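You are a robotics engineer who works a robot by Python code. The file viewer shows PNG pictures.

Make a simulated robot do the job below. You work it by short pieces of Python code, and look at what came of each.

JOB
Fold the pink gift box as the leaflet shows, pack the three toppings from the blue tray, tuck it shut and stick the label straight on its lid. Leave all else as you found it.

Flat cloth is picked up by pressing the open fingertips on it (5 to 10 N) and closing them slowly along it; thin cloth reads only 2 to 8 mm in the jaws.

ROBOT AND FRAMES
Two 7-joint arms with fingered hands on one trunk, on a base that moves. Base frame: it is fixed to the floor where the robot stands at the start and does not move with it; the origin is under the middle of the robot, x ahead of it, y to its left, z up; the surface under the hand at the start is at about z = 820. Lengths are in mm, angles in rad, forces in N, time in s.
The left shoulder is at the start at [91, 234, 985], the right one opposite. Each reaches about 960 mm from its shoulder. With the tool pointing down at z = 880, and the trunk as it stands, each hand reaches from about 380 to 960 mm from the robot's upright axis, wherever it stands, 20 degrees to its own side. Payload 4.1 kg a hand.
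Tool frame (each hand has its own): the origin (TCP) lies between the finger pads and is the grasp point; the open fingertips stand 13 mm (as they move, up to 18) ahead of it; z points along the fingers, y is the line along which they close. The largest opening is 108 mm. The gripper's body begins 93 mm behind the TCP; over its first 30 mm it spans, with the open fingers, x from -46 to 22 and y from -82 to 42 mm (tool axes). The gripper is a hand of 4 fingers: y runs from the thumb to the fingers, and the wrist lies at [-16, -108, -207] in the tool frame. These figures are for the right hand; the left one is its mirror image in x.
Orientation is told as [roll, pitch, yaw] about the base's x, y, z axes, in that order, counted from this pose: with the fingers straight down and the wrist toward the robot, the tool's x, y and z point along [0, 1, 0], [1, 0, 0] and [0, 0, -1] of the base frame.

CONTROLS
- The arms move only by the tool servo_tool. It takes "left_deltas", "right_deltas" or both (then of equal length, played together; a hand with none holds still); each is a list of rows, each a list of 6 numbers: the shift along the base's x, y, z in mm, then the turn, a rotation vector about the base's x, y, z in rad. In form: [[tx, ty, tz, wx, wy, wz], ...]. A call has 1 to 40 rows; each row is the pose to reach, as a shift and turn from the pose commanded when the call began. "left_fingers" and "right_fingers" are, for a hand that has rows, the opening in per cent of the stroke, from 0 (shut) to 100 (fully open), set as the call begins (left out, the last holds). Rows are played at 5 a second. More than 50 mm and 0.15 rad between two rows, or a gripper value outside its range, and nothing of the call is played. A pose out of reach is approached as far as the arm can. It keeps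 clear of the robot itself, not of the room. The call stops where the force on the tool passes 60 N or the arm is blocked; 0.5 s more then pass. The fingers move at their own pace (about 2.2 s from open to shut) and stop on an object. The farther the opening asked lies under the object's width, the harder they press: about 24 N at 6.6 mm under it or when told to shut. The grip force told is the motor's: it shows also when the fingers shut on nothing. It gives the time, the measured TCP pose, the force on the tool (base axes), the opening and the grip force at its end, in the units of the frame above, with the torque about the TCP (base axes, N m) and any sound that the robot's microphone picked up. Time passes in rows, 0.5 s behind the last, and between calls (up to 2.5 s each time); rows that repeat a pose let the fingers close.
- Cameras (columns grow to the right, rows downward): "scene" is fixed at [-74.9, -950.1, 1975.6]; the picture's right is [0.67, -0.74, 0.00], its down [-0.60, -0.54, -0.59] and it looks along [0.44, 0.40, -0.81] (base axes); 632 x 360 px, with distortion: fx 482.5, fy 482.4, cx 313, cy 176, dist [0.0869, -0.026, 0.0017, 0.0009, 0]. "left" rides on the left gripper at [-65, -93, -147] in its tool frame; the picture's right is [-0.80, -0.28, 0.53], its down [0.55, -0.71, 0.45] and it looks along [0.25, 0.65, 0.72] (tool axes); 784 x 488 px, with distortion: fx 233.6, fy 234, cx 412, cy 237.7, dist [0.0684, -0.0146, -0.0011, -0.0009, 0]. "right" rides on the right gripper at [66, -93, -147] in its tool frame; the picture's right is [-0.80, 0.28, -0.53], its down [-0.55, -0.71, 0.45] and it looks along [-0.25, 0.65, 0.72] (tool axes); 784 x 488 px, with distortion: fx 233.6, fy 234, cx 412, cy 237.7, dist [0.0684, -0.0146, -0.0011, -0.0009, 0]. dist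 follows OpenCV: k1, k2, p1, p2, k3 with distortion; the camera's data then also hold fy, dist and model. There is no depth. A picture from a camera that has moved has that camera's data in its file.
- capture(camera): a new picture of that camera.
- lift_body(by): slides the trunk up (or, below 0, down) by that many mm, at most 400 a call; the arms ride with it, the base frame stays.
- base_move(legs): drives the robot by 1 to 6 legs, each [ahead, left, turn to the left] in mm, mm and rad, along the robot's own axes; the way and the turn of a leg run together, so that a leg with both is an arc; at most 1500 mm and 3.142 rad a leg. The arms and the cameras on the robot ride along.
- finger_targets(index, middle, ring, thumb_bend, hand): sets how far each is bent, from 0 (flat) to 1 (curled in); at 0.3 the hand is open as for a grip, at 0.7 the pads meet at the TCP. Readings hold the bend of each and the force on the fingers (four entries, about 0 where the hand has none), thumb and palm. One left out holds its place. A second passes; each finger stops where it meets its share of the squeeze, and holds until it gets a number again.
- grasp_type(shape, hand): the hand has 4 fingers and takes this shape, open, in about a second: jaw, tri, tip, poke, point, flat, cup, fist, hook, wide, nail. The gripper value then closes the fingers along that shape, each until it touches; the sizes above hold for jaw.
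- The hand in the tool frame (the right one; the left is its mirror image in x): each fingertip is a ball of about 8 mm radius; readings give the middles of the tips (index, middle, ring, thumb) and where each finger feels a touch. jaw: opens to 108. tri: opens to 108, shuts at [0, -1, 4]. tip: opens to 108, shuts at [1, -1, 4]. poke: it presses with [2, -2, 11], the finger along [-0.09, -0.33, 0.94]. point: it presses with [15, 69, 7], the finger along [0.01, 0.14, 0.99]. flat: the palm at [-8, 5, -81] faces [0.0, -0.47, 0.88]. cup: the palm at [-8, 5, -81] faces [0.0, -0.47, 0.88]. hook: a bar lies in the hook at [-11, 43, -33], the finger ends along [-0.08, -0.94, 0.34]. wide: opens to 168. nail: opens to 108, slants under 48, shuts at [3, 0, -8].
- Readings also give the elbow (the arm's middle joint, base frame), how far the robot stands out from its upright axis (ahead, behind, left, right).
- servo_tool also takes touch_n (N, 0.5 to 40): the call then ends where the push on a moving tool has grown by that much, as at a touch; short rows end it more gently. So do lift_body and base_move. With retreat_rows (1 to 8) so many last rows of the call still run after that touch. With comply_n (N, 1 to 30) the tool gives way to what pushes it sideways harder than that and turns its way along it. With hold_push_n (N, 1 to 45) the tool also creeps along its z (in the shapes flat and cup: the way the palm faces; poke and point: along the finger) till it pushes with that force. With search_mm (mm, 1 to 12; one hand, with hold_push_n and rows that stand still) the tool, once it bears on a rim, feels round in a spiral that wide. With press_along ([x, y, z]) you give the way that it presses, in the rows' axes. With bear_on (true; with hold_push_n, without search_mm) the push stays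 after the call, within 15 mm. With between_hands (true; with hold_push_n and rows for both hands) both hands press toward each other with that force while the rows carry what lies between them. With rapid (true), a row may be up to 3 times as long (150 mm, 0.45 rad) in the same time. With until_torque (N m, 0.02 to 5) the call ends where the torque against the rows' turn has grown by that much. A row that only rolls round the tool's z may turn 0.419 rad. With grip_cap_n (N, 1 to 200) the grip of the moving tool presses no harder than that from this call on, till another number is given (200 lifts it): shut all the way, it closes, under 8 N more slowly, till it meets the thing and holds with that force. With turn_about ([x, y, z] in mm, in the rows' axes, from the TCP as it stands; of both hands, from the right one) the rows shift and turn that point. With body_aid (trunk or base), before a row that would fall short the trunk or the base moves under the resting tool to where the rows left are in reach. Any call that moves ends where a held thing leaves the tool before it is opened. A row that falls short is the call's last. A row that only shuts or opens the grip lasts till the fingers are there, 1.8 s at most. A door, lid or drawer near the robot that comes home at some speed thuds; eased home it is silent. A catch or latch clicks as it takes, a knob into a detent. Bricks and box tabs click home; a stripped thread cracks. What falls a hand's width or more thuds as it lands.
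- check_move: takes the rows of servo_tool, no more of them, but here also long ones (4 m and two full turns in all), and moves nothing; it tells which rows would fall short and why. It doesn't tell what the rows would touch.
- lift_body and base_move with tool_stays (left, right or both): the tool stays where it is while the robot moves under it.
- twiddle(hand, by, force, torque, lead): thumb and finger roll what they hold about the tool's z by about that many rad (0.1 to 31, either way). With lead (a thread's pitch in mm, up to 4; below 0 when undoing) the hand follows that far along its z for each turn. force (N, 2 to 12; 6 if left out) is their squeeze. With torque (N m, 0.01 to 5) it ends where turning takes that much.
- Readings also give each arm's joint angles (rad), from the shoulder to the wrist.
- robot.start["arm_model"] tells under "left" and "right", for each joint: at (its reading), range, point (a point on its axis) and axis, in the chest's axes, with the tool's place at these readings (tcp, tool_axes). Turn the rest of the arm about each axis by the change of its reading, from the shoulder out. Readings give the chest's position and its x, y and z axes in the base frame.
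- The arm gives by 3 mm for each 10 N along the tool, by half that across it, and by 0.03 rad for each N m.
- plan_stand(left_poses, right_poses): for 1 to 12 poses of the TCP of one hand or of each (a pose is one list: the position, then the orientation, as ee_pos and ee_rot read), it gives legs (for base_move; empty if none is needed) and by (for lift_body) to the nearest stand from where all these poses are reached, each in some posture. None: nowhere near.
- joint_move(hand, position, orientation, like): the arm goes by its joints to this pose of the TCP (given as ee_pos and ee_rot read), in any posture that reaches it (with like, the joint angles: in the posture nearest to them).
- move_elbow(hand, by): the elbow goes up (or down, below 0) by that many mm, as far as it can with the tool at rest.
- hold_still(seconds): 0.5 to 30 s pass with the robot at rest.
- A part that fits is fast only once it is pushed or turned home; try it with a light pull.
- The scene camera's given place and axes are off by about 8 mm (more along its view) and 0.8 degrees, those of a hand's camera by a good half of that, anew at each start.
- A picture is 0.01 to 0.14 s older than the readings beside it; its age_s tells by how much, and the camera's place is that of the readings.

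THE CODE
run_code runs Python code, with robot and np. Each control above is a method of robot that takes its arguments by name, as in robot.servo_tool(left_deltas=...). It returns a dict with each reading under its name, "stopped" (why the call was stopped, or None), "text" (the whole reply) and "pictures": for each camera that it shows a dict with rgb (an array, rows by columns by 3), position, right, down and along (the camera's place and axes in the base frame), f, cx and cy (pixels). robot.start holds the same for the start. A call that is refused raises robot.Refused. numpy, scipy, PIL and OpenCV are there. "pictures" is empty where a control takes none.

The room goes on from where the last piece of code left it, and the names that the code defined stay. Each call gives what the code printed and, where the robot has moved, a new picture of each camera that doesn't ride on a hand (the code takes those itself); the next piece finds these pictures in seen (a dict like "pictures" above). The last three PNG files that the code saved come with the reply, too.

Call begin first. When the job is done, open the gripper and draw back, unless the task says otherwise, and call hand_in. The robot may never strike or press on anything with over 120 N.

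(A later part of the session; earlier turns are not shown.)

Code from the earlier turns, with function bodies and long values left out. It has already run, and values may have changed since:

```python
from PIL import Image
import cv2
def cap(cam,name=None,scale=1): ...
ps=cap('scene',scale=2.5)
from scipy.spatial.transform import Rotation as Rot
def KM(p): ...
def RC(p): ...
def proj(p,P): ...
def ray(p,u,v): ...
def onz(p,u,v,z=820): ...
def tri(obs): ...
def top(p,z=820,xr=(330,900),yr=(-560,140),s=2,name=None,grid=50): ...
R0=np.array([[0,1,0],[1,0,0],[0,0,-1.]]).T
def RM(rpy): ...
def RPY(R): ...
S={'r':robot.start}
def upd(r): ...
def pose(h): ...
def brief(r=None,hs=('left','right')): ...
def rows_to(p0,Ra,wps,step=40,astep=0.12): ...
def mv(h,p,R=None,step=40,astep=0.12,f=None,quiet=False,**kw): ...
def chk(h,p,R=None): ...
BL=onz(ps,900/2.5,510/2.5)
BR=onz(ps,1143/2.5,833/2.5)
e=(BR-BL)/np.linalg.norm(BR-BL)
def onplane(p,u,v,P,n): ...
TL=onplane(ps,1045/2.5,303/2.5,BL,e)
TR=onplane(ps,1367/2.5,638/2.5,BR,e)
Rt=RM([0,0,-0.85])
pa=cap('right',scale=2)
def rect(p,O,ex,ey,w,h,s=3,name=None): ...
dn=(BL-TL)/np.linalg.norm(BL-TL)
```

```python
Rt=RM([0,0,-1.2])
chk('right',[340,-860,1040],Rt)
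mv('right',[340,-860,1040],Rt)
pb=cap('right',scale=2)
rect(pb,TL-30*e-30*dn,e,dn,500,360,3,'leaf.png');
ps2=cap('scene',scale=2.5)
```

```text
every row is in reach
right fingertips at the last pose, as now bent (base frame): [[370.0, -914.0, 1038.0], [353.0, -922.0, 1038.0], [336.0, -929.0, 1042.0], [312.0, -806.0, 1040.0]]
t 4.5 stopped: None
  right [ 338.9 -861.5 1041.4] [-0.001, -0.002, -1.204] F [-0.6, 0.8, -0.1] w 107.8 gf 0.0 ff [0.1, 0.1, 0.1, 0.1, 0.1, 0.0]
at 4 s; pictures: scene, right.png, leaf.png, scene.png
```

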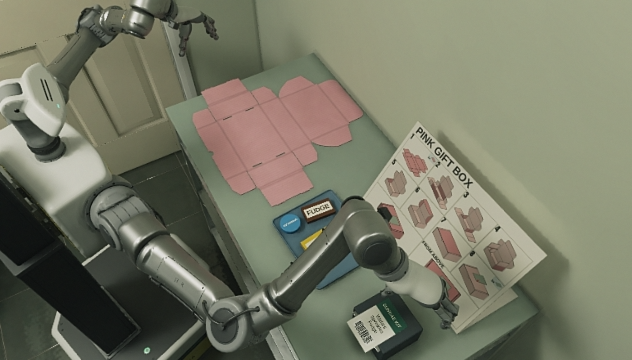

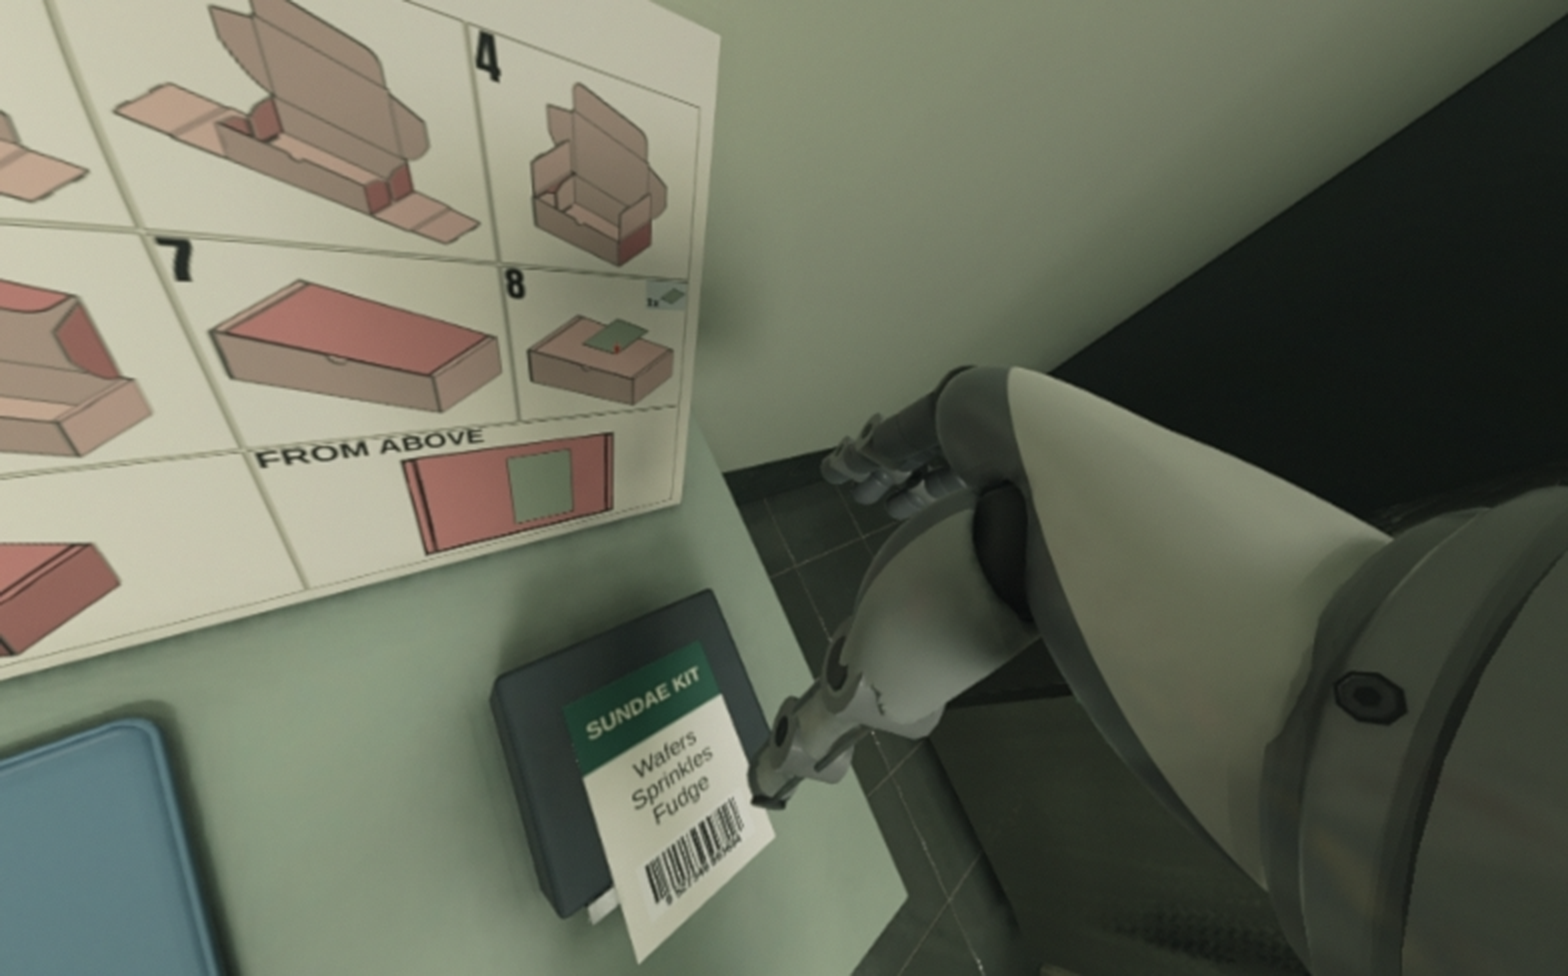

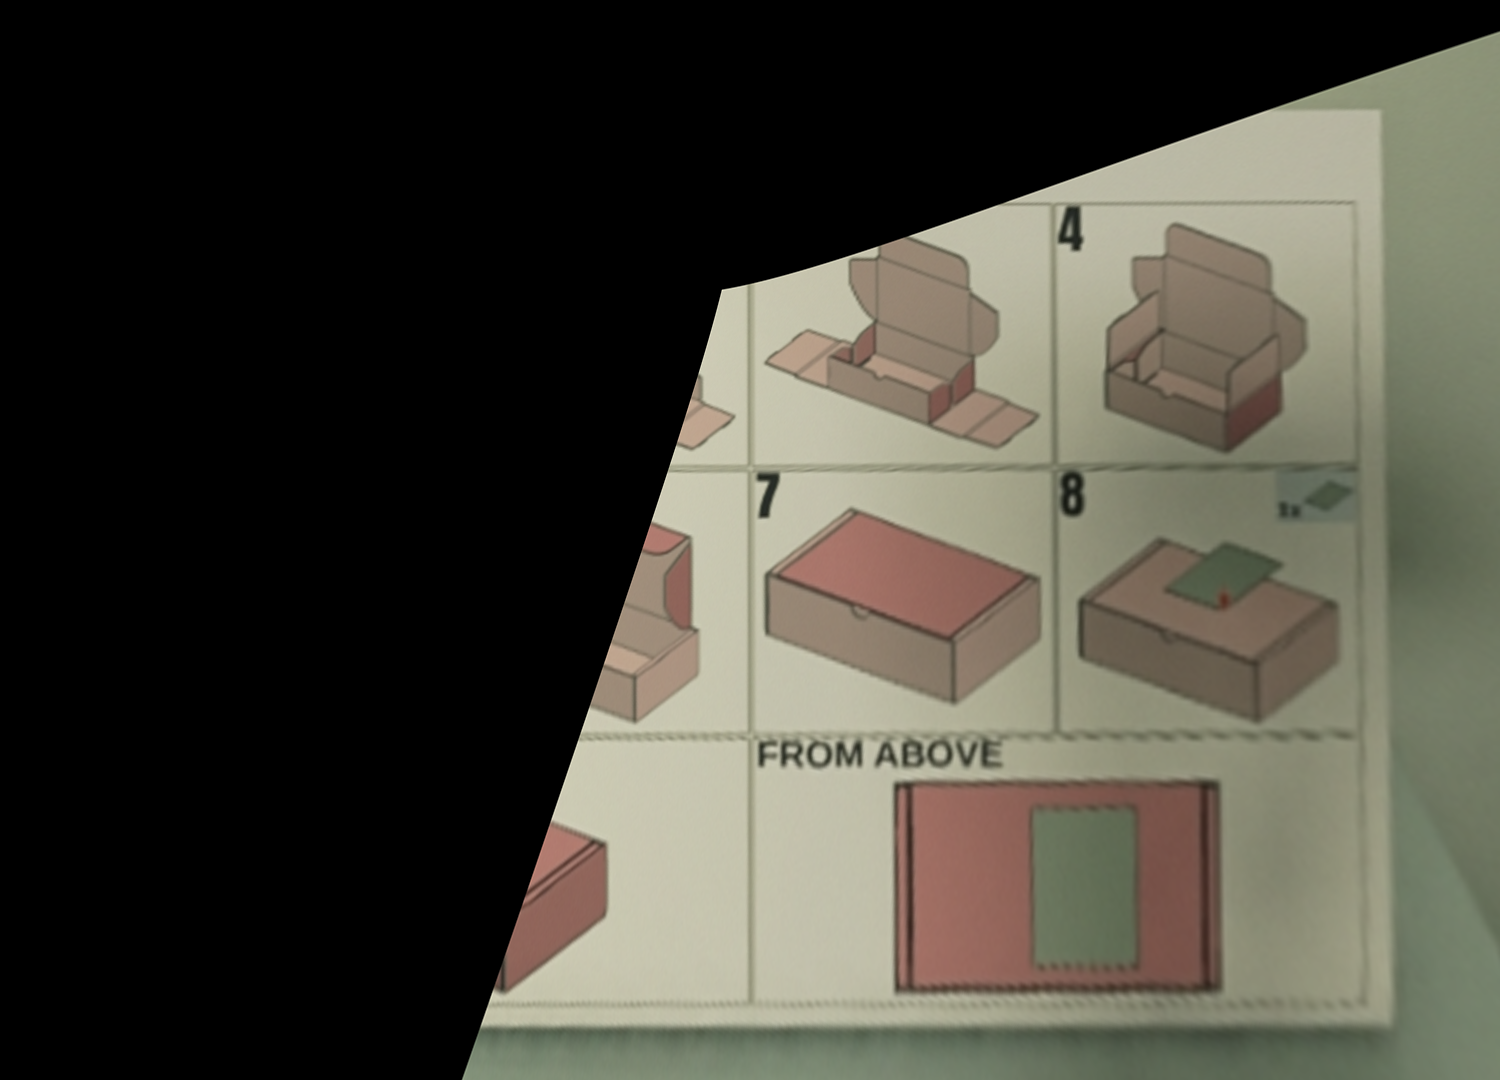

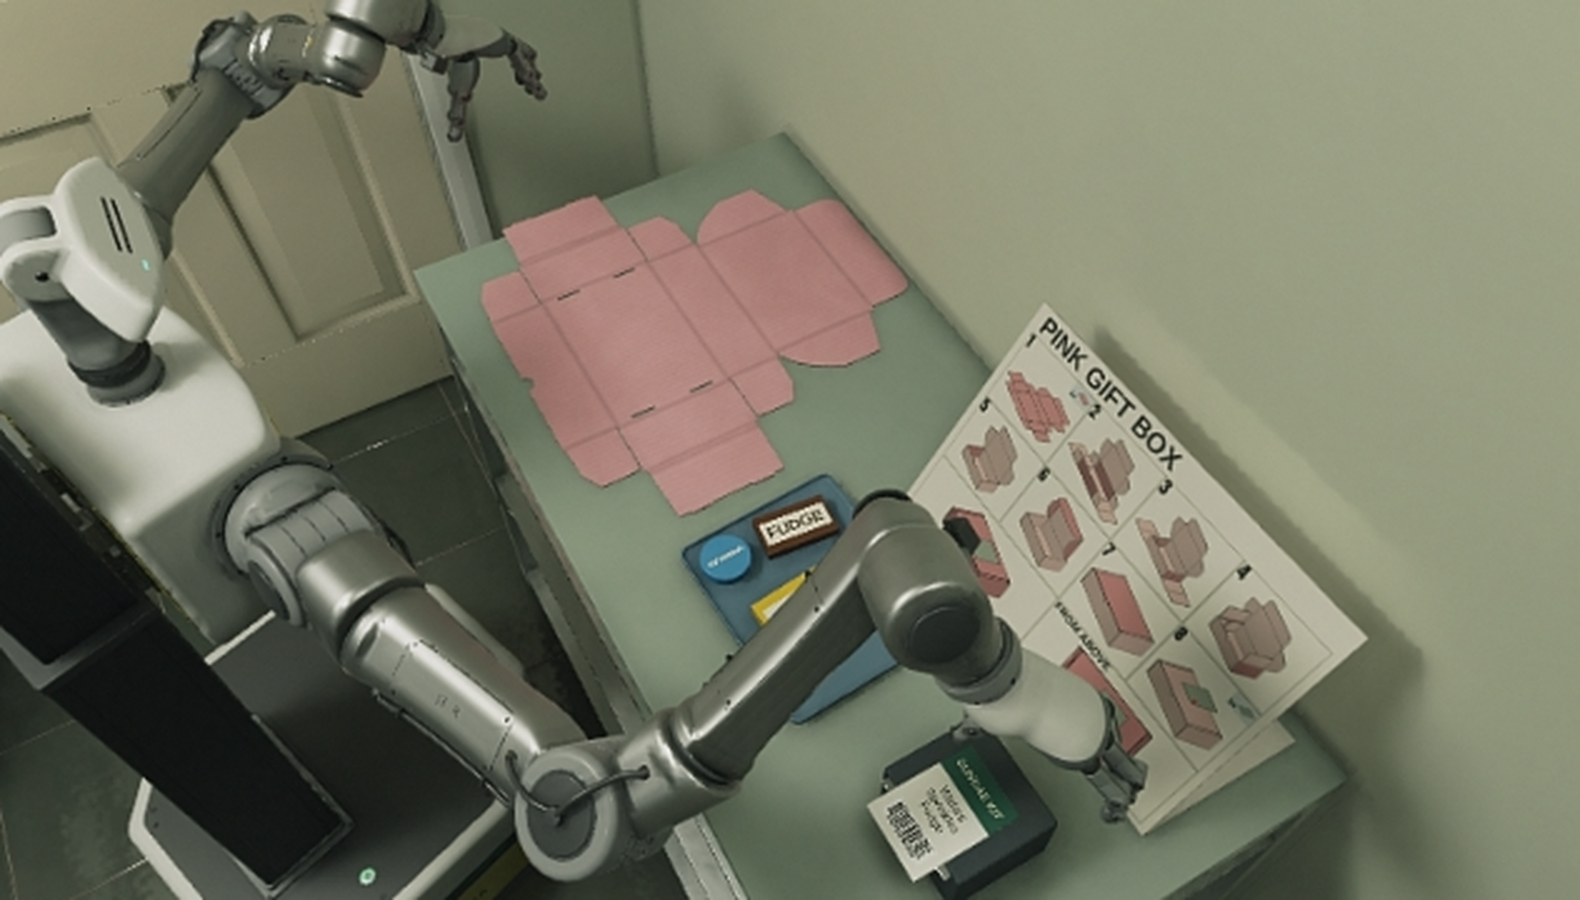

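```python
mv('right',[420,-400,1060],RM([0,0,-0.3]))
ps3=cap('scene',scale=2.5)
for z in (200,300,400):
    print(z,[np.round(onz(ps3,u/2.5,v/2.5,z)[:2]) for u,v in [(520,670),(530,720),(490,850),(135,830),(215,650),(300,600)]])
print(S['r']['stands out'])
```

```text
t 7.3 stopped: None
  right [ 420.5 -398.6 1058.9] [-0.004, -0.002, -0.299] F [-0.1, 0.5, 0.4] w 107.8 gf 0.0 ff [0.0, 0.0, 0.0, 0.1, 0.1, 0.1]
200 [array([270., -72.]), array([ 226., -148.]), array([  60., -257.]), array([-256.,  147.]), array([-27., 314.]), array([113., 291.])]
300 [array([ 251., -122.]), array([ 209., -193.]), array([  52., -296.]), array([-246.,   85.]), array([-29., 243.]), array([103., 222.])]
400 [array([ 231., -171.]), array([ 192., -239.]), array([  45., -335.]), array([-236.,   24.]), array([-32., 172.]), array([ 92., 152.])]
[675.0, 289.0, 496.0, 675.0]
at 7 s; pictures: scene, scene.png
```

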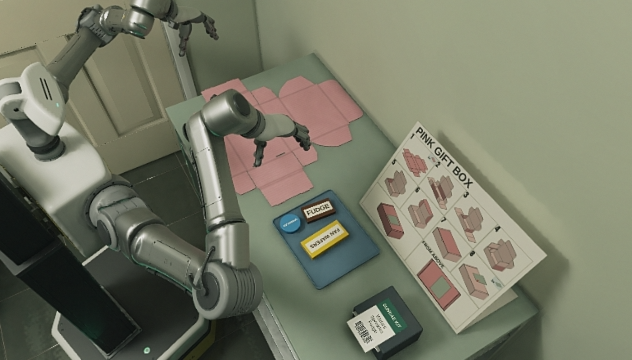

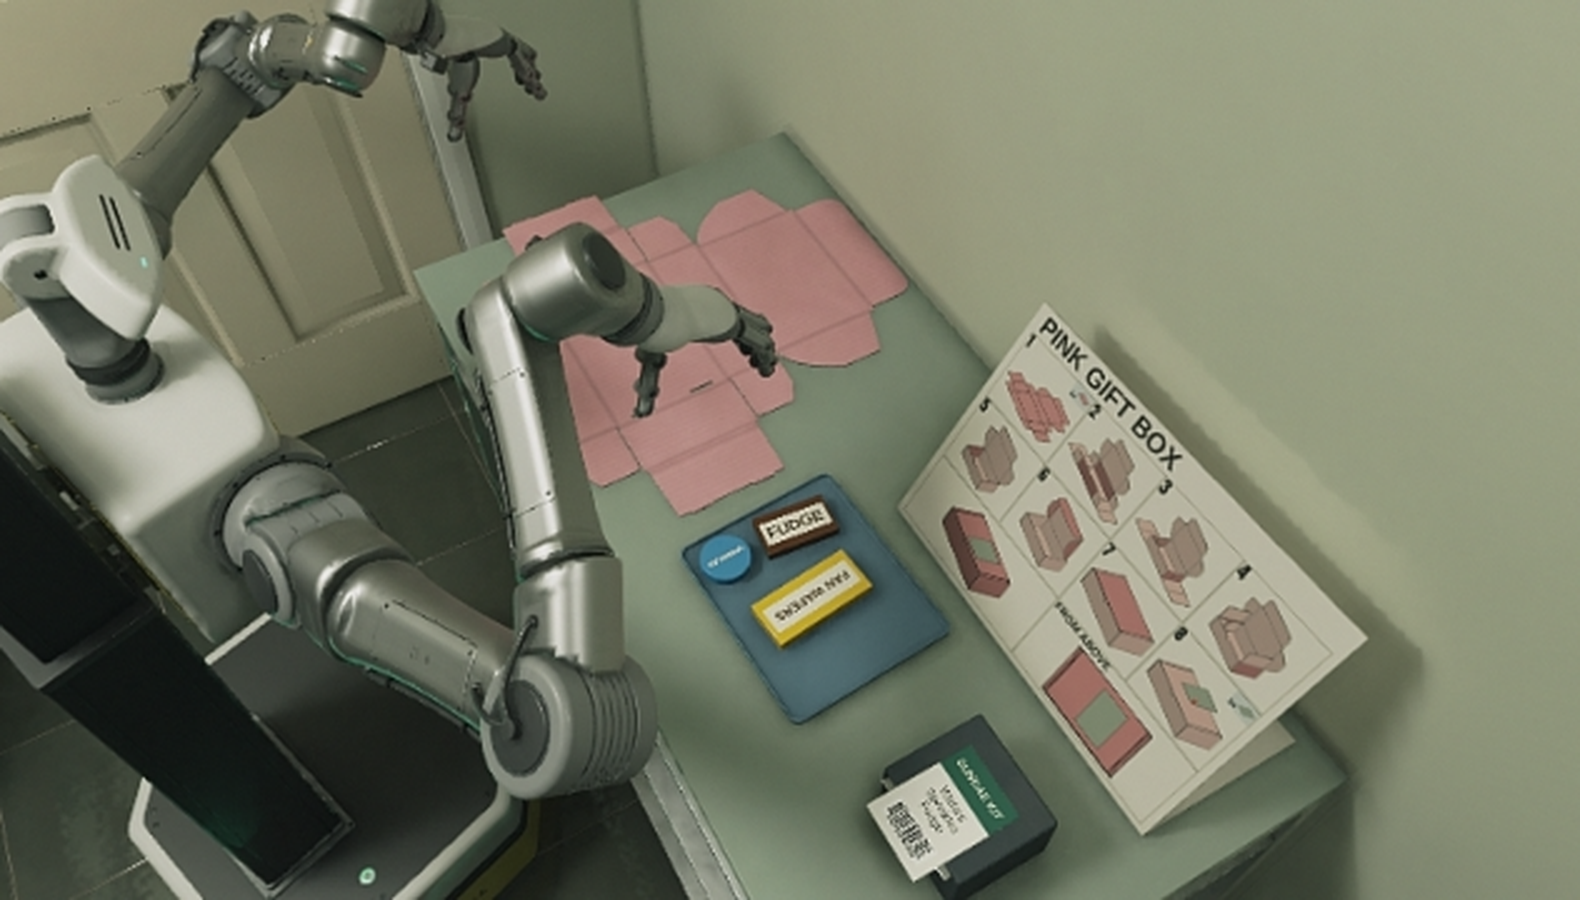

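```python
r=upd(robot.base_move(legs=[[0,0,-0.31]]));brief(r);print(r['robot x, y, heading'],r['chest position'])
TH=-0.311
RT=Rot.from_euler('z',TH).as_matrix()
O=np.array([530.5,-156,820.])
def W(p): return O+np.asarray(p,float)@RT.T      # table frame -> base
def T(p): return (np.asarray(p,float)-O)@RT       # base -> table frame
def RW(rpy): return RT@RM(rpy)
def topT(p,z=0,xr=(-220,380),yr=(-330,330),s=2,name=None,grid=50):
    xs=np.arange(xr[1],xr[0],-1/s);ys=np.arange(yr[1],yr[0],-1/s)
    X,Y=np.meshgrid(xs,ys,indexing='ij')
    uv=proj(p,W(np.stack([X,Y,np.full_like(X,z)],-1))).astype(np.float32)
    im=cv2.remap(p['rgb'],uv[...,0],uv[...,1],cv2.INTER_CUBIC)
    if grid:
        ov=im.copy()
        for x in range(int(np.ceil(xr[0]/grid)*grid),int(xr[1]),grid):
            r=int((xr[1]-x)*s);cv2.line(ov,(0,r),(im.shape[1],r),(0,0,255),1)
            for m in(im,ov):cv2.putText(m,str(x),(2,r-2),0,0.5,(255,255,0),1)
        for y in range(int(np.ceil(yr[0]/grid)*grid),int(yr[1]),grid):
            c=int((yr[1]-y)*s);cv2.line(ov,(c,0),(c,im.shape[0]),(0,0,255),1)
            for m in(im,ov):cv2.putText(m,str(y),(c+2,14),0,0.5,(255,255,0),1)
        im=cv2.addWeighted(im,0.75,ov,0.25,0)
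    if name: Image.fromarray(im).save(name)
    return im
for h in('left','right'): print(h,T(pose(h)[0]))
pl2=cap('left',scale=2);pr2=cap('right',scale=2)
topT(pl2,name='t1.png');
```

```text
t 8.5 stopped: None
  left [601.9 -60.8 989.5] [0.004, 0.001, -0.31] F [-0.2, -0.6, 0.7] w 107.7 gf 0.1 ff [0.0, 0.1, 0.0, 0.0, 0.0, 0.0]
  right [ 280.9 -507.4 1057.6] [0.006, -0.003, -0.604] F [-0.8, 0.4, 0.8] w 107.8 gf 0.0 ff [0.0, 0.0, 0.0, 0.0, 0.0, 0.0]
[-1.5, -1.0, -0.306] [2.2, -2.6, 976.5]
left [ 38.84 112.48 169.5 ]
right [-130.09 -410.92  237.6 ]
at 8 s; pictures: scene, left.png, right.png, t1.png
```

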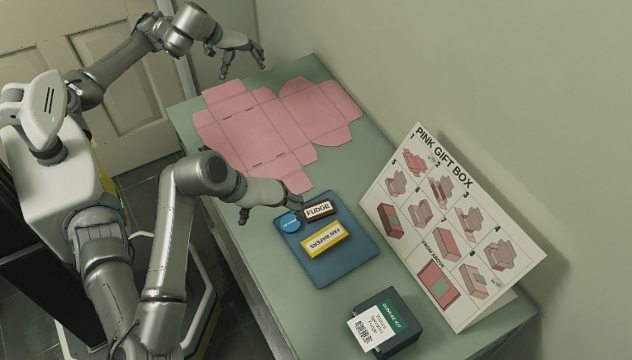

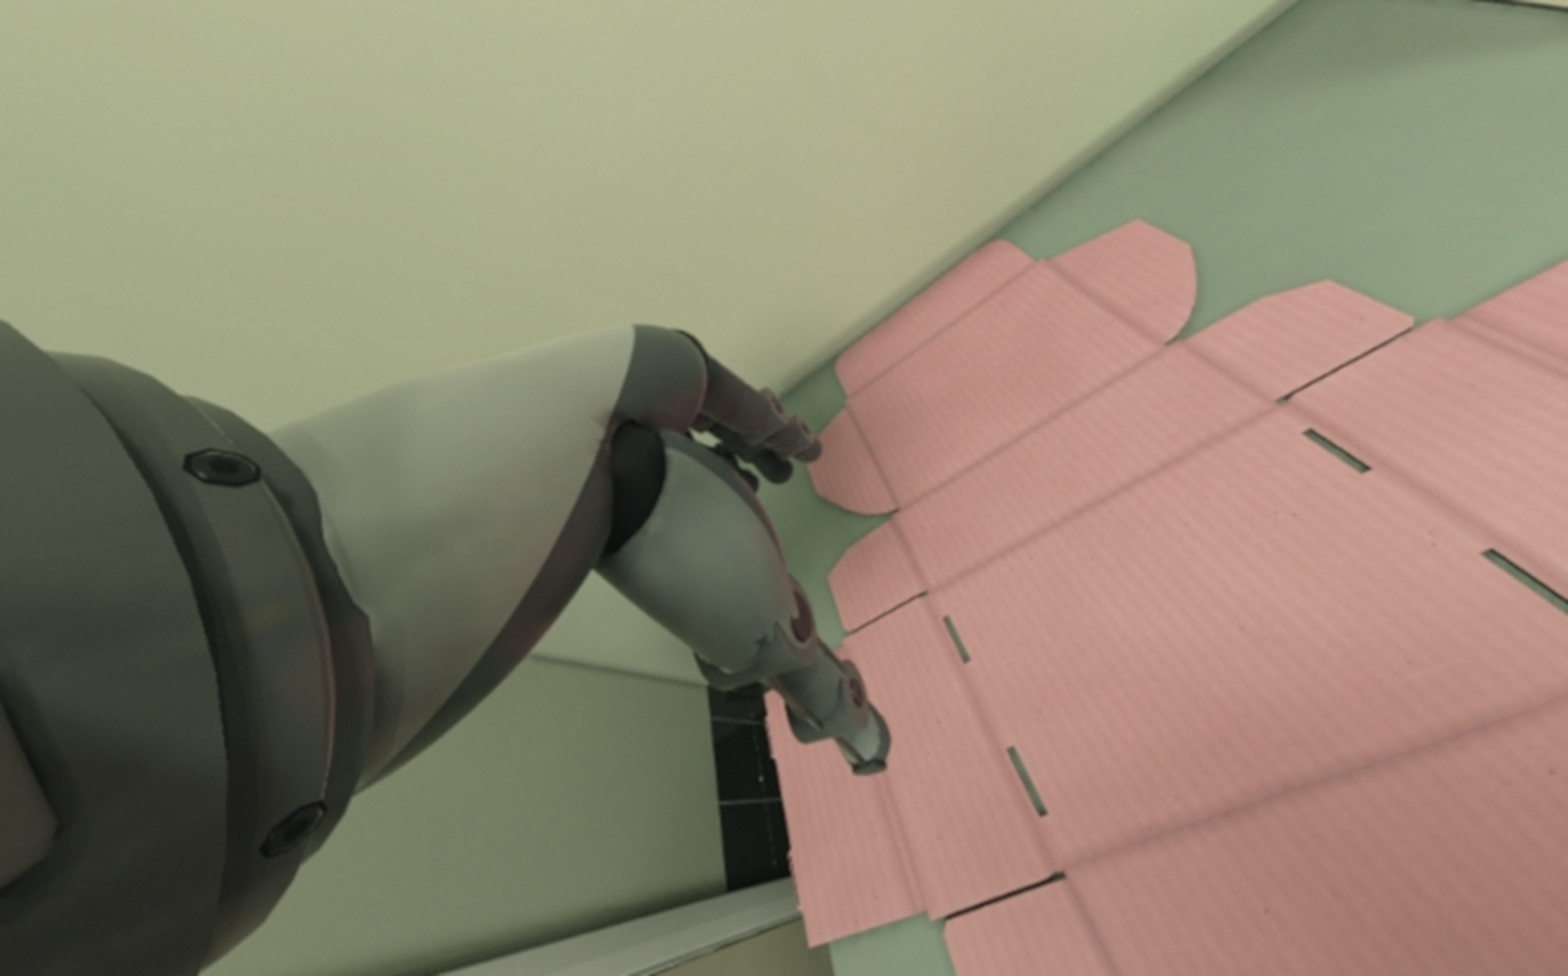

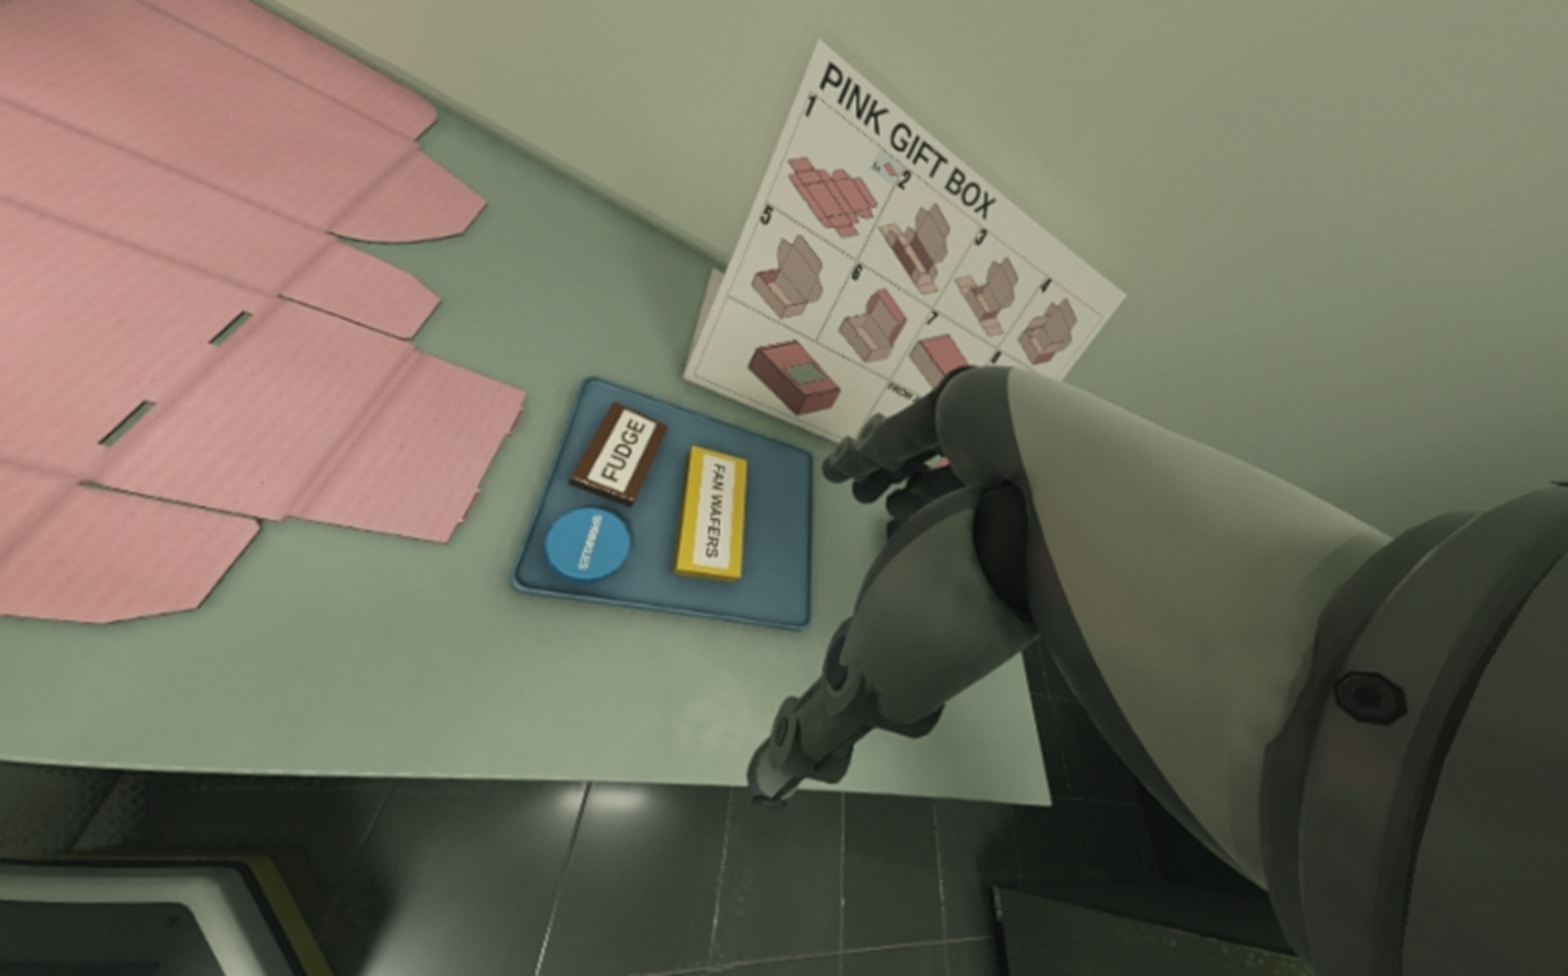

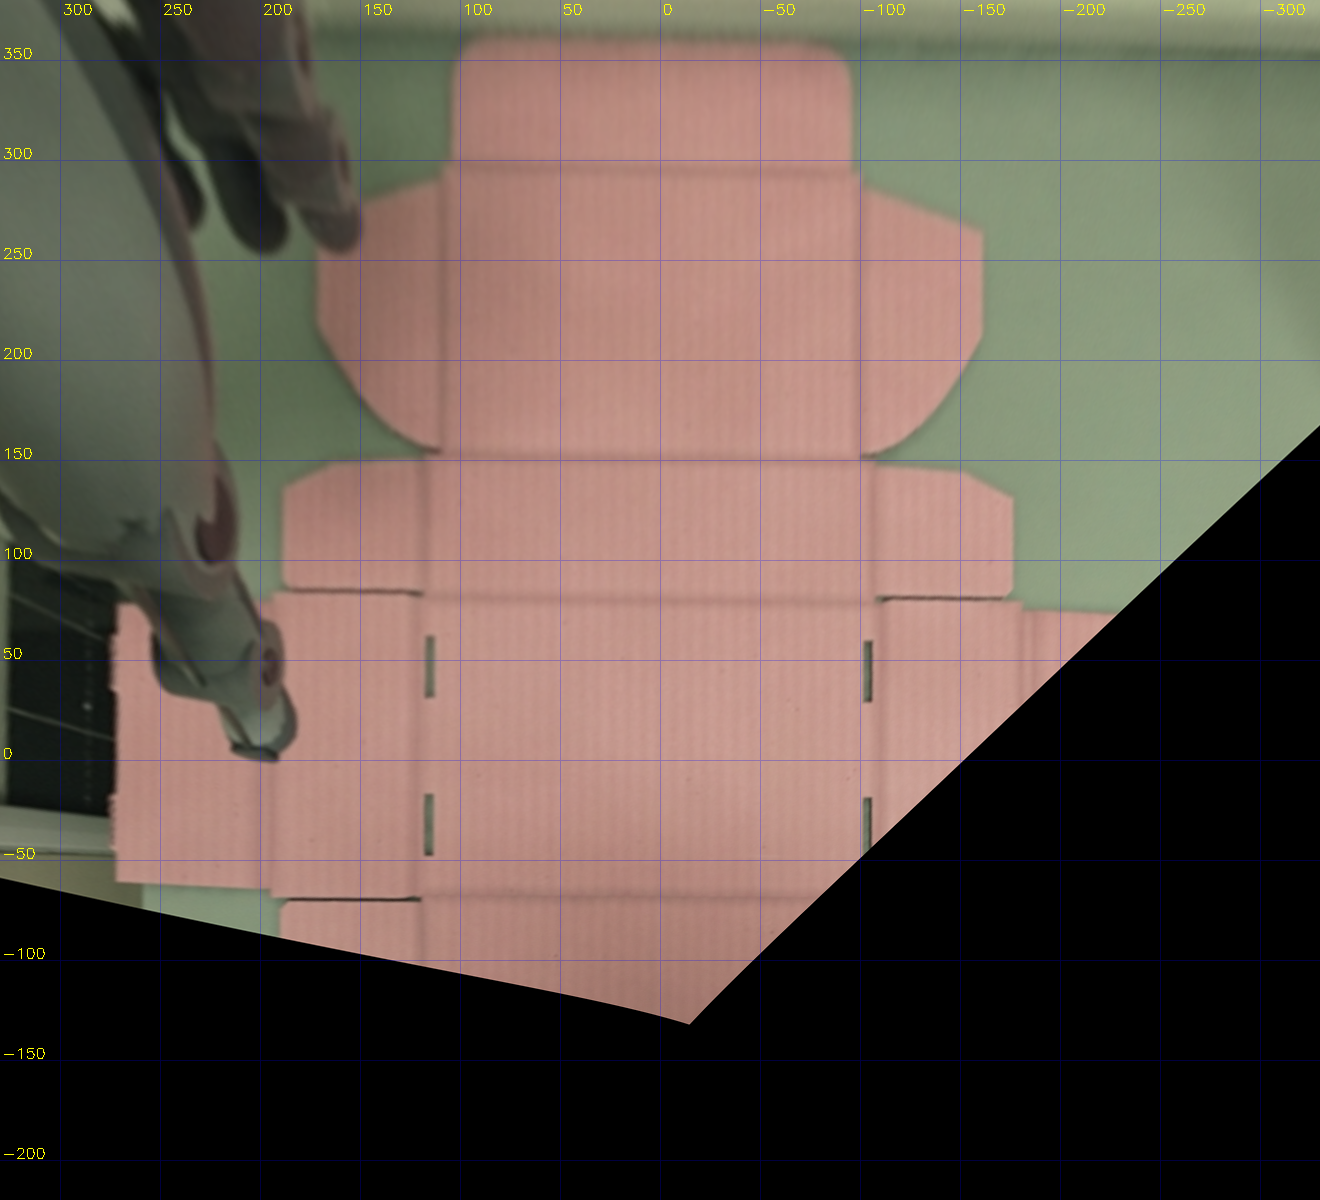

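```python
AM=robot.start['arm_model']
def rodr(a,t):
    K=np.array([[0,-a[2],a[1]],[a[2],0,-a[0]],[-a[1],a[0],0]]);return np.eye(3)+np.sin(t)*K+(1-np.cos(t))*K@K
AMn={h:dict(at=np.array(m['at']),rg=np.array(m['range']),pt=np.array(m['point']),ax=np.array(m['axis'])/np.linalg.norm(m['axis'],axis=1)[:,None],tcp=np.array(m['tcp']),R=np.array(m['tool_axes']).T) for h,m in AM.items()}
def fk(h,q):
    m=AMn[h];R=np.eye(3);t=np.zeros(3);pts=[];axs=[]
    for i in range(7):
        pts.append(R@m['pt'][i]+t);axs.append(R@m['ax'][i])
        Ri=rodr(m['ax'][i],q[i]-m['at'][i]);t=R@(m['pt'][i]-Ri@m['pt'][i])+t;R=R@Ri
    return R@m['tcp']+t,R@m['R'],np.array(pts),np.array(axs)
def chest(r=None):
    r=r or S['r'];return np.array(r['chest position']),np.array(r['chest axes']).T
def ik(h,p,R,q0=None,ch=None,it=80):
    c,C=ch or chest();p=C.T@(p-c);R=C.T@R
    q=np.array(q0 if q0 is not None else S['r'][h+'_joint angles'],float);rg=AMn[h]['rg']
    for k in range(it):
        pp,RR,pts,axs=fk(h,q)
        er=np.r_[(p-pp)/300,Rot.from_matrix(R@RR.T).as_rotvec()]
        if np.linalg.norm(er)<1e-3:break
        J=np.r_[np.cross(axs,pp-pts).T/300,axs.T]
        act=np.ones(7,bool)
        for _ in range(3):
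            Ja=J*act
            dq=Ja.T@np.linalg.solve(Ja@Ja.T+0.002*np.eye(6),er)
            bad=((q<=rg[:,0]+0.021)&(dq<0))|((q>=rg[:,1]-0.021)&(dq>0))
            if not (bad&act).any():break
            act&=~bad
        dq*=min(1,0.3/max(1e-9,np.abs(dq).max()))
        q=np.clip(q+dq,rg[:,0]+0.02,rg[:,1]-0.02)
    return q,np.linalg.norm(er),(pts@C.T+c)
for h in('left','right'):
    p,R,pts,ax=fk(h,S['r'][h+'_joint angles']);c,C=chest();print(C@p+c,pose(h)[0],RPY(C@R))
c,C=chest()
for back in (0,80):
  for dz in (0,120,240,360):
    print('back',back,'dz',dz)
    for yaw in (-0.6,0,0.8,1.57,2.2):
        s=''
        for pit in (-0.9,-0.45,0,0.45):
            q,e_,pts=ik('right',W([-20,-110,40]),RW([0,pit,yaw]),q0=AMn['right']['at'],ch=(c+[0,0,dz]-back*RT[:,0],C))
            s+=f' p{pit}: {"ok " if e_<0.01 else "NO "} el{np.round(T(pts[3])).astype(int).tolist()} q6 {q[5]:.1f} |'
        print('  yaw',yaw,s)
```

```text
[599.89 -59.03 991.78] [601.9 -60.8 989.5] [ 0.   -0.   -0.31]
[ 277.08 -505.29 1060.95] [ 280.9 -507.4 1057.6] [ 0.01 -0.01 -0.61]
back 0 dz 0
  yaw -0.6  p-0.9: NO  el[-148, -174, 394] q6 -2.0 | p-0.45: ok  el[-122, -309, 350] q6 -2.0 | p0: ok  el[-119, -406, 249] q6 -2.0 | p0.45: ok  el[-126, -435, 173] q6 -1.9 |
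  yaw 0  p-0.9: ok  el[-431, -110, -196] q6 -1.1 | p-0.45: ok  el[-255, -177, -149] q6 -2.0 | p0: ok  el[-134, -435, 98] q6 -2.0 | p0.45: ok  el[-123, -426, 134] q6 -1.9 |
  yaw 0.8  p-0.9: ok  el[-334, -557, -30] q6 -0.5 | p-0.45: ok  el[-239, -217, -144] q6 -2.0 | p0: ok  el[-169, -466, 49] q6 -1.6 | p0.45: ok  el[-119, -412, 113] q6 -1.9 |
  yaw 1.57  p-0.9: ok  el[-268, -414, -123] q6 -1.3 | p-0.45: ok  el[-214, -454, -44] q6 -1.4 | p0: ok  el[-158, -444, 38] q6 -1.7 | p0.45: ok  el[-114, -397, 106] q6 -1.9 |
  yaw 2.2  p-0.9: ok  el[-174, -350, -65] q6 -1.9 | p-0.45: ok  el[-151, -386, -9] q6 -1.9 | p0: ok  el[-130, -397, 48] q6 -1.9 | p0.45: ok  el[-109, -384, 101] q6 -2.0 |
back 0 dz 120
  yaw -0.6  p-0.9: NO  el[-102, -160, 407] q6 -2.0 | p-0.45: ok  el[-88, -275, 384] q6 -2.0 | p0: ok  el[-112, -405, 259] q6 -2.0 | p0.45: ok  el[-142, -435, 188] q6 -1.9 |
  yaw 0  p-0.9: ok  el[-531, -157, -92] q6 -0.6 | p-0.45: ok  el[-300, -355, -49] q6 -1.7 | p0: ok  el[-184, -423, 88] q6 -1.9 | p0.45: ok  el[-148, -426, 157] q6 -1.9 |
  yaw 0.8  p-0.9: ok  el[-404, -514, 5] q6 -0.3 | p-0.45: ok  el[-333, -463, -11] q6 -1.1 | p0: ok  el[-222, -459, 72] q6 -1.5 | p0.45: ok  el[-147, -419, 151] q6 -1.8 |
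  yaw 1.57  p-0.9: ok  el[-318, -413, -34] q6 -1.3 | p-0.45: ok  el[-268, -453, 22] q6 -1.4 | p0: ok  el[-202, -451, 90] q6 -1.5 | p0.45: ok  el[-141, -407, 150] q6 -1.8 |
  yaw 2.2  p-0.9: ok  el[-204, -347, 20] q6 -2.0 | p-0.45: ok  el[-187, -390, 59] q6 -1.9 | p0: ok  el[-165, -408, 104] q6 -1.8 | p0.45: ok  el[-137, -398, 149] q6 -1.9 |
back 0 dz 240
  yaw -0.6  p-0.9: ok  el[-314, -311, 54] q6 -1.9 | p-0.45: ok  el[-78, -262, 394] q6 -2.0 | p0: ok  el[-154, -401, 237] q6 -2.0 | p0.45: ok  el[-186, -418, 201] q6 -1.9 |
  yaw 0  p-0.9: ok  el[-580, -97, 59] q6 -0.1 | p-0.45: ok  el[-426, -327, 24] q6 -1.3 | p0: ok  el[-269, -402, 109] q6 -1.7 | p0.45: ok  el[-193, -414, 189] q6 -1.8 |
  yaw 0.8  p-0.9: ok  el[-449, -474, 84] q6 -0.0 | p-0.45: ok  el[-388, -472, 94] q6 -0.8 | p0: ok  el[-277, -460, 141] q6 -1.3 | p0.45: ok  el[-184, -415, 201] q6 -1.6 |
  yaw 1.57  p-0.9: ok  el[-341, -408, 73] q6 -1.3 | p-0.45: ok  el[-308, -443, 109] q6 -1.3 | p0: ok  el[-240, -456, 170] q6 -1.3 | p0.45: ok  el[-176, -406, 205] q6 -1.6 |
  yaw 2.2  p-0.9: ok  el[-206, -345, 138] q6 -2.0 | p-0.45: ok  el[-214, -380, 144] q6 -1.8 | p0: ok  el[-199, -408, 177] q6 -1.7 | p0.45: ok  el[-169, -401, 212] q6 -1.7 |
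back 0 dz 360
  yaw -0.6  p-0.9: ok  el[-366, -284, 151] q6 -1.7 | p-0.45: ok  el[-286, -337, 194] q6 -1.9 | p0: ok  el[-263, -367, 218] q6 -1.8 | p0.45: ok  el[-244, -387, 241] q6 -1.7 |
  yaw 0  p-0.9: ok  el[-575, -100, 176] q6 0.1 | p-0.45: ok  el[-461, -340, 143] q6 -1.0 | p0: ok  el[-325, -396, 194] q6 -1.4 | p0.45: ok  el[-239, -393, 248] q6 -1.6 |
  yaw 0.8  p-0.9: ok  el[-456, -435, 179] q6 0.3 | p-0.45: ok  el[-412, -457, 198] q6 -0.5 | p0: ok  el[-318, -446, 225] q6 -1.1 | p0.45: ok  el[-224, -396, 263] q6 -1.5 |
  yaw 1.57  p-0.9: ok  el[-328, -384, 188] q6 -1.4 | p-0.45: ok  el[-323, -424, 209] q6 -1.2 | p0: ok  el[-274, -431, 243] q6 -1.2 | p0.45: ok  el[-209, -392, 275] q6 -1.5 |
  yaw 2.2  p-0.9: NO  el[-172, -303, 282] q6 -2.0 | p-0.45: ok  el[-219, -352, 248] q6 -1.8 | p0: ok  el[-221, -390, 262] q6 -1.5 | p0.45: ok  el[-199, -388, 284] q6 -1.5 |
back 80 dz 0
  yaw -0.6  p-0.9: ok  el[-206, -193, 363] q6 -2.0 | p-0.45: ok  el[-187, -340, 296] q6 -2.0 | p0: ok  el[-187, -395, 199] q6 -2.0 | p0.45: ok  el[-191, -404, 160] q6 -1.9 |
  yaw 0  p-0.9: ok  el[-347, -342, -153] q6 -1.4 | p-0.45: ok  el[-238, -415, 4] q6 -1.8 | p0: ok  el[-208, -425, 100] q6 -1.8 | p0.45: ok  el[-189, -395, 132] q6 -1.9 |
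  yaw 0.8  p-0.9: ok  el[-381, -479, -100] q6 -0.6 | p-0.45: ok  el[-300, -471, -33] q6 -1.2 | p0: ok  el[-232, -447, 61] q6 -1.5 | p0.45: ok  el[-186, -385, 125] q6 -1.9 |
  yaw 1.57  p-0.9: ok  el[-296, -404, -85] q6 -1.4 | p-0.45: ok  el[-256, -431, -13] q6 -1.5 | p0: ok  el[-214, -417, 61] q6 -1.7 | p0.45: ok  el[-181, -371, 124] q6 -1.9 |
  yaw 2.2  p-0.9: ok  el[-203, -341, 15] q6 -2.0 | p-0.45: ok  el[-195, -353, 43] q6 -2.0 | p0: ok  el[-187, -365, 82] q6 -2.0 | p0.45: ok  el[-178, -359, 120] q6 -2.0 |
back 80 dz 120
  yaw -0.6  p-0.9: NO  el[-173, -173, 381] q6 -2.0 | p-0.45: ok  el[-166, -324, 330] q6 -1.9 | p0: ok  el[-196, -393, 206] q6 -2.0 | p0.45: ok  el[-207, -403, 184] q6 -1.9 |
  yaw 0  p-0.9: ok  el[-454, -328, -85] q6 -1.0 | p-0.45: ok  el[-316, -399, 14] q6 -1.6 | p0: ok  el[-242, -423, 123] q6 -1.7 | p0.45: ok  el[-209, -399, 171] q6 -1.8 |
  yaw 0.8  p-0.9: ok  el[-434, -479, -8] q6 -0.3 | p-0.45: ok  el[-360, -464, 23] q6 -1.0 | p0: ok  el[-270, -448, 103] q6 -1.4 | p0.45: ok  el[-206, -392, 171] q6 -1.7 |
  yaw 1.57  p-0.9: ok  el[-332, -399, 0] q6 -1.4 | p-0.45: ok  el[-295, -432, 56] q6 -1.4 | p0: ok  el[-247, -424, 117] q6 -1.5 | p0.45: ok  el[-201, -381, 173] q6 -1.7 |
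  yaw 2.2  p-0.9: ok  el[-208, -341, 125] q6 -2.0 | p-0.45: ok  el[-218, -353, 111] q6 -1.9 | p0: ok  el[-212, -374, 140] q6 -1.8 | p0.45: ok  el[-197, -372, 174] q6 -1.8 |
back 80 dz 240
  yaw -0.6  p-0.9: ok  el[-313, -313, 104] q6 -2.0 | p-0.45: ok  el[-285, -335, 134] q6 -2.0 | p0: ok  el[-252, -369, 187] q6 -1.9 | p0.45: ok  el[-240, -388, 217] q6 -1.8 |
  yaw 0  p-0.9: ok  el[-539, -274, 14] q6 -0.5 | p-0.45: ok  el[-391, -388, 78] q6 -1.3 | p0: ok  el[-294, -411, 162] q6 -1.6 | p0.45: ok  el[-238, -391, 222] q6 -1.7 |
  yaw 0.8  p-0.9: ok  el[-456, -467, 94] q6 -0.0 | p-0.45: ok  el[-404, -461, 113] q6 -0.7 | p0: ok  el[-313, -439, 163] q6 -1.2 | p0.45: ok  el[-233, -386, 226] q6 -1.6 |
  yaw 1.57  p-0.9: ok  el[-345, -382, 103] q6 -1.4 | p-0.45: ok  el[-322, -422, 142] q6 -1.3 | p0: ok  el[-277, -418, 186] q6 -1.4 | p0.45: ok  el[-226, -376, 232] q6 -1.6 |
  yaw 2.2  p-0.9: NO  el[-190, -292, 263] q6 -2.0 | p-0.45: ok  el[-230, -334, 202] q6 -1.9 | p0: ok  el[-234, -368, 212] q6 -1.7 | p0.45: ok  el[-221, -370, 238] q6 -1.7 |
back 80 dz 360
  yaw -0.6  p-0.9: ok  el[-405, -257, 164] q6 -1.6 | p-0.45: ok  el[-338, -314, 207] q6 -1.7 | p0: ok  el[-307, -343, 237] q6 -1.7 | p0.45: ok  el[-273, -365, 279] q6 -1.6 |
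  yaw 0  p-0.9: ok  el[-529, -298, 136] q6 -0.5 | p-0.45: ok  el[-447, -359, 165] q6 -1.0 | p0: ok  el[-343, -387, 226] q6 -1.3 | p0.45: ok  el[-269, -368, 285] q6 -1.5 |
  yaw 0.8  p-0.9: ok  el[-450, -438, 198] q6 0.3 | p-0.45: ok  el[-421, -445, 213] q6 -0.4 | p0: ok  el[-347, -417, 239] q6 -1.0 | p0.45: ok  el[-261, -363, 292] q6 -1.4 |
  yaw 1.57  p-0.9: ok  el[-314, -345, 232] q6 -1.5 | p-0.45: ok  el[-329, -394, 240] q6 -1.2 | p0: ok  el[-296, -398, 271] q6 -1.2 | p0.45: ok  el[-250, -355, 302] q6 -1.4 |
  yaw 2.2  p-0.9: NO  el[-230, -290, 309] q6 -2.0 | p-0.45: NO  el[-212, -261, 335] q6 -1.8 | p0: ok  el[-248, -340, 299] q6 -1.6 | p0.45: ok  el[-242, -350, 311] q6 -1.5 |
at 8 s; pictures: none, as the robot has not moved
```

```python
r=upd(robot.lift_body(by=320));brief(r)
def mvT(h,p,rpy=None,**kw):
    R=None if rpy is None else (RW(rpy) if np.ndim(rpy)==1 else RT@rpy)
    kw.setdefault('quiet',True);q=kw.pop('show',True)
    r=mv(h,W(p),R,**kw)
    if q: bT(r,(h,))
    return r
def bT(r=None,hs=('left','right')):
    r=r or S['r']
    for h in hs:
        R=RT.T@RM(r[h+'_ee_rot'])
        print('t',r['clock'],h,T(r[h+'_ee_pos']).round(1),np.round(RPY(R),3).tolist(),'F',(np.array(r[h+'_contact_force'])@RT).round(1),'w',r[h+'_grip_width'],'gf',r[h+'_grasp_force'],'ff',r[h+'_finger forces'],'STOP:'+str(r['stopped']) if r['stopped'] else '')
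    for l in r['text'].split('\n'):
        if any(k in l.lower() for k in ['sound','heard','click','thud','short','crack']): print('  >>',l)
def shot(cam):
    r=upd(robot.capture(camera=cam)) if False else robot.capture(camera=cam)
    p=dict(r['pictures'][cam]);p['cam']=cam
    if cam!='scene':
        rr=r if cam+'_ee_pos' in r else S['r']
        p['tcp']=np.array(rr[cam+'_ee_pos']);p['Rt']=RM(rr[cam+'_ee_rot'])
    return p
CAL=[]
mvT('left',[-60,330,300],[0,0,0])
for p,rpy in [([0,-170,200],[0,0,0]),([20,-100,140],[0,0.2,0.3]),([30,-60,220],[0,0.2,0.9]),([120,-200,120],[0,0,0.5]),([-60,-220,90],[0,-0.2,0.3])]:
    mvT('right',p,rpy);robot.hold_still(seconds=0.5);CAL.append(shot('right'))
mvT('right',[-60,-330,250],[0,0,0])
for p,rpy in [([0,170,200],[0,0,0]),([20,100,140],[0,0.2,-0.3]),([30,60,220],[0,0.2,-0.9]),([120,200,120],[0,0,-0.5]),([-60,220,90],[0,-0.2,-0.3])]:
    mvT('left',p,rpy);robot.hold_still(seconds=0.5);CAL.append(shot('left'))
ims=[topT(p,s=0.6,grid=0) for p in CAL]
Image.fromarray(np.vstack([np.hstack(ims[:5]),np.hstack(ims[5:])])).save('a.png')
Image.fromarray(CAL[4]['rgb']).resize((1568,976),Image.LANCZOS).save('b.png')
```

```text
t 13.1 stopped: None
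  left [ 602.9  -60.4 1307. ] [0.003, 0.003, -0.307] F [-0.4, 0.2, -1.2] w 107.7 gf 0.0 ff [0.0, 0.2, 0.0, 0.1, 0.0, 0.1]
  right [ 280.7 -508.2 1377.2] [0.003, -0.004, -0.606] F [-0.4, -0.4, 0.4] w 107.8 gf 0.1 ff [0.0, 0.0, 0.1, 0.1, 0.0, 0.1]
t 15.1 left [-43.2 298.3 329.3] [-0.005, 0.005, 0.004] F [ 0.1 -0.4  0. ] w 107.7 gf 0.2 ff [0.1, 0.1, 0.0, 0.0, 0.0, 0.0] 
  >> left hand out of reach, approached as far as the arm can: row 7 (row 7: joint 4, 6 at its end (1 is at the shoulder); short by 8.0 mm and 0.0 rad)
t 17.1 right [ -76.2 -318.8  416.1] [0.005, 0.001, -0.178] F [ 0.8 -0.4  0.6] w 107.8 gf 0.1 ff [0.0, 0.1, 0.0, 0.0, 0.0, 0.0] 
  >> right hand out of reach, approached as far as the arm can: row 5 (row 5: joint 1, 4 at its end (1 is at the shoulder); short by 10.0 mm and 0.0 rad)
t 19.3 right [ -26.6 -202.9  271.4] [-0.01, 0.101, 0.069] F [ 0.3 -0.3  0.2] w 107.8 gf 0.0 ff [0.1, 0.0, 0.0, 0.0, 0.1, 0.0] 
  >> right hand out of reach, approached as far as the arm can: row 6 (row 6: joint 1, 2 at its end (1 is at the shoulder); short by 29.0 mm and 0.035 rad)
t 20.7 right [ -27.2 -203.   272.5] [-0.011, 0.103, 0.078] F [ 0.1 -0.2 -0.2] w 107.8 gf 0.0 ff [0.0, 0.0, 0.0, 0.0, 0.1, 0.0] 
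  >> right hand out of reach, approached as far as the arm can: row 1 (row 1: joint 1, 2 at its end (1 is at the shoulder); short by 24.0 mm and 0.105 rad)
t 21.8 right [ -21.9 -203.5  269.6] [-0.011, 0.105, 0.087] F [-0.6 -0.3  0.6] w 107.8 gf 0.1 ff [0.0, 0.0, 0.0, 0.0, 0.1, 0.1] 
  >> right hand out of reach, approached as far as the arm can: row 1 (row 1: joint 1, 2 at its end (1 is at the shoulder); short by 29.0 mm and 0.052 rad)
t 22.8 right [ -25.4 -207.   257.6] [-0.003, 0.081, 0.107] F [-0.  -0.9  0.1] w 107.8 gf 0.1 ff [0.0, 0.0, 0.0, 0.1, 0.0, 0.1] 
  >> right hand out of reach, approached as far as the arm can: row 1 (row 1: joint 1, 2 at its end (1 is at the shoulder); short by 26.0 mm and 0.052 rad)
t 24.7 right [ -62.  -328.   252.2] [0.002, 0.004, 0.003] F [ 0.1  0.3 -0.3] w 107.8 gf 0.0 ff [0.0, 0.0, 0.0, 0.0, 0.1, 0.0] 
t 26.7 left [  0.9 171.1 201.1] [0.005, 0.0, -0.004] F [-0.3 -0.2  0.1] w 107.7 gf 0.0 ff [0.0, 0.1, 0.1, 0.0, 0.0, 0.0] 
t 28.4 left [ 17.5 101.4 140. ] [0.0, 0.194, -0.296] F [-0.  -0.3  0.4] w 107.7 gf 0.0 ff [0.1, 0.0, 0.0, 0.1, 0.0, 0.1] 
t 30.7 left [ 31.1  58.4 220.4] [-0.006, 0.203, -0.902] F [ 0.5 -0.2  0.3] w 107.7 gf 0.1 ff [0.1, 0.0, 0.1, 0.1, 0.0, 0.0] 
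t 32.7 left [121.1 202.5 120.6] [0.005, 0.002, -0.496] F [ 0.2 -0.4 -0.5] w 107.7 gf 0.0 ff [0.0, 0.0, 0.0, 0.0, 0.0, 0.0] 
t 34.7 left [-61.5 217.4  90.3] [0.002, -0.204, -0.304] F [-0.2  0.   0.2] w 107.7 gf 0.2 ff [0.1, 0.0, 0.1, 0.0, 0.1, 0.0]
at 35 s; pictures: scene, a.png, b.png
```

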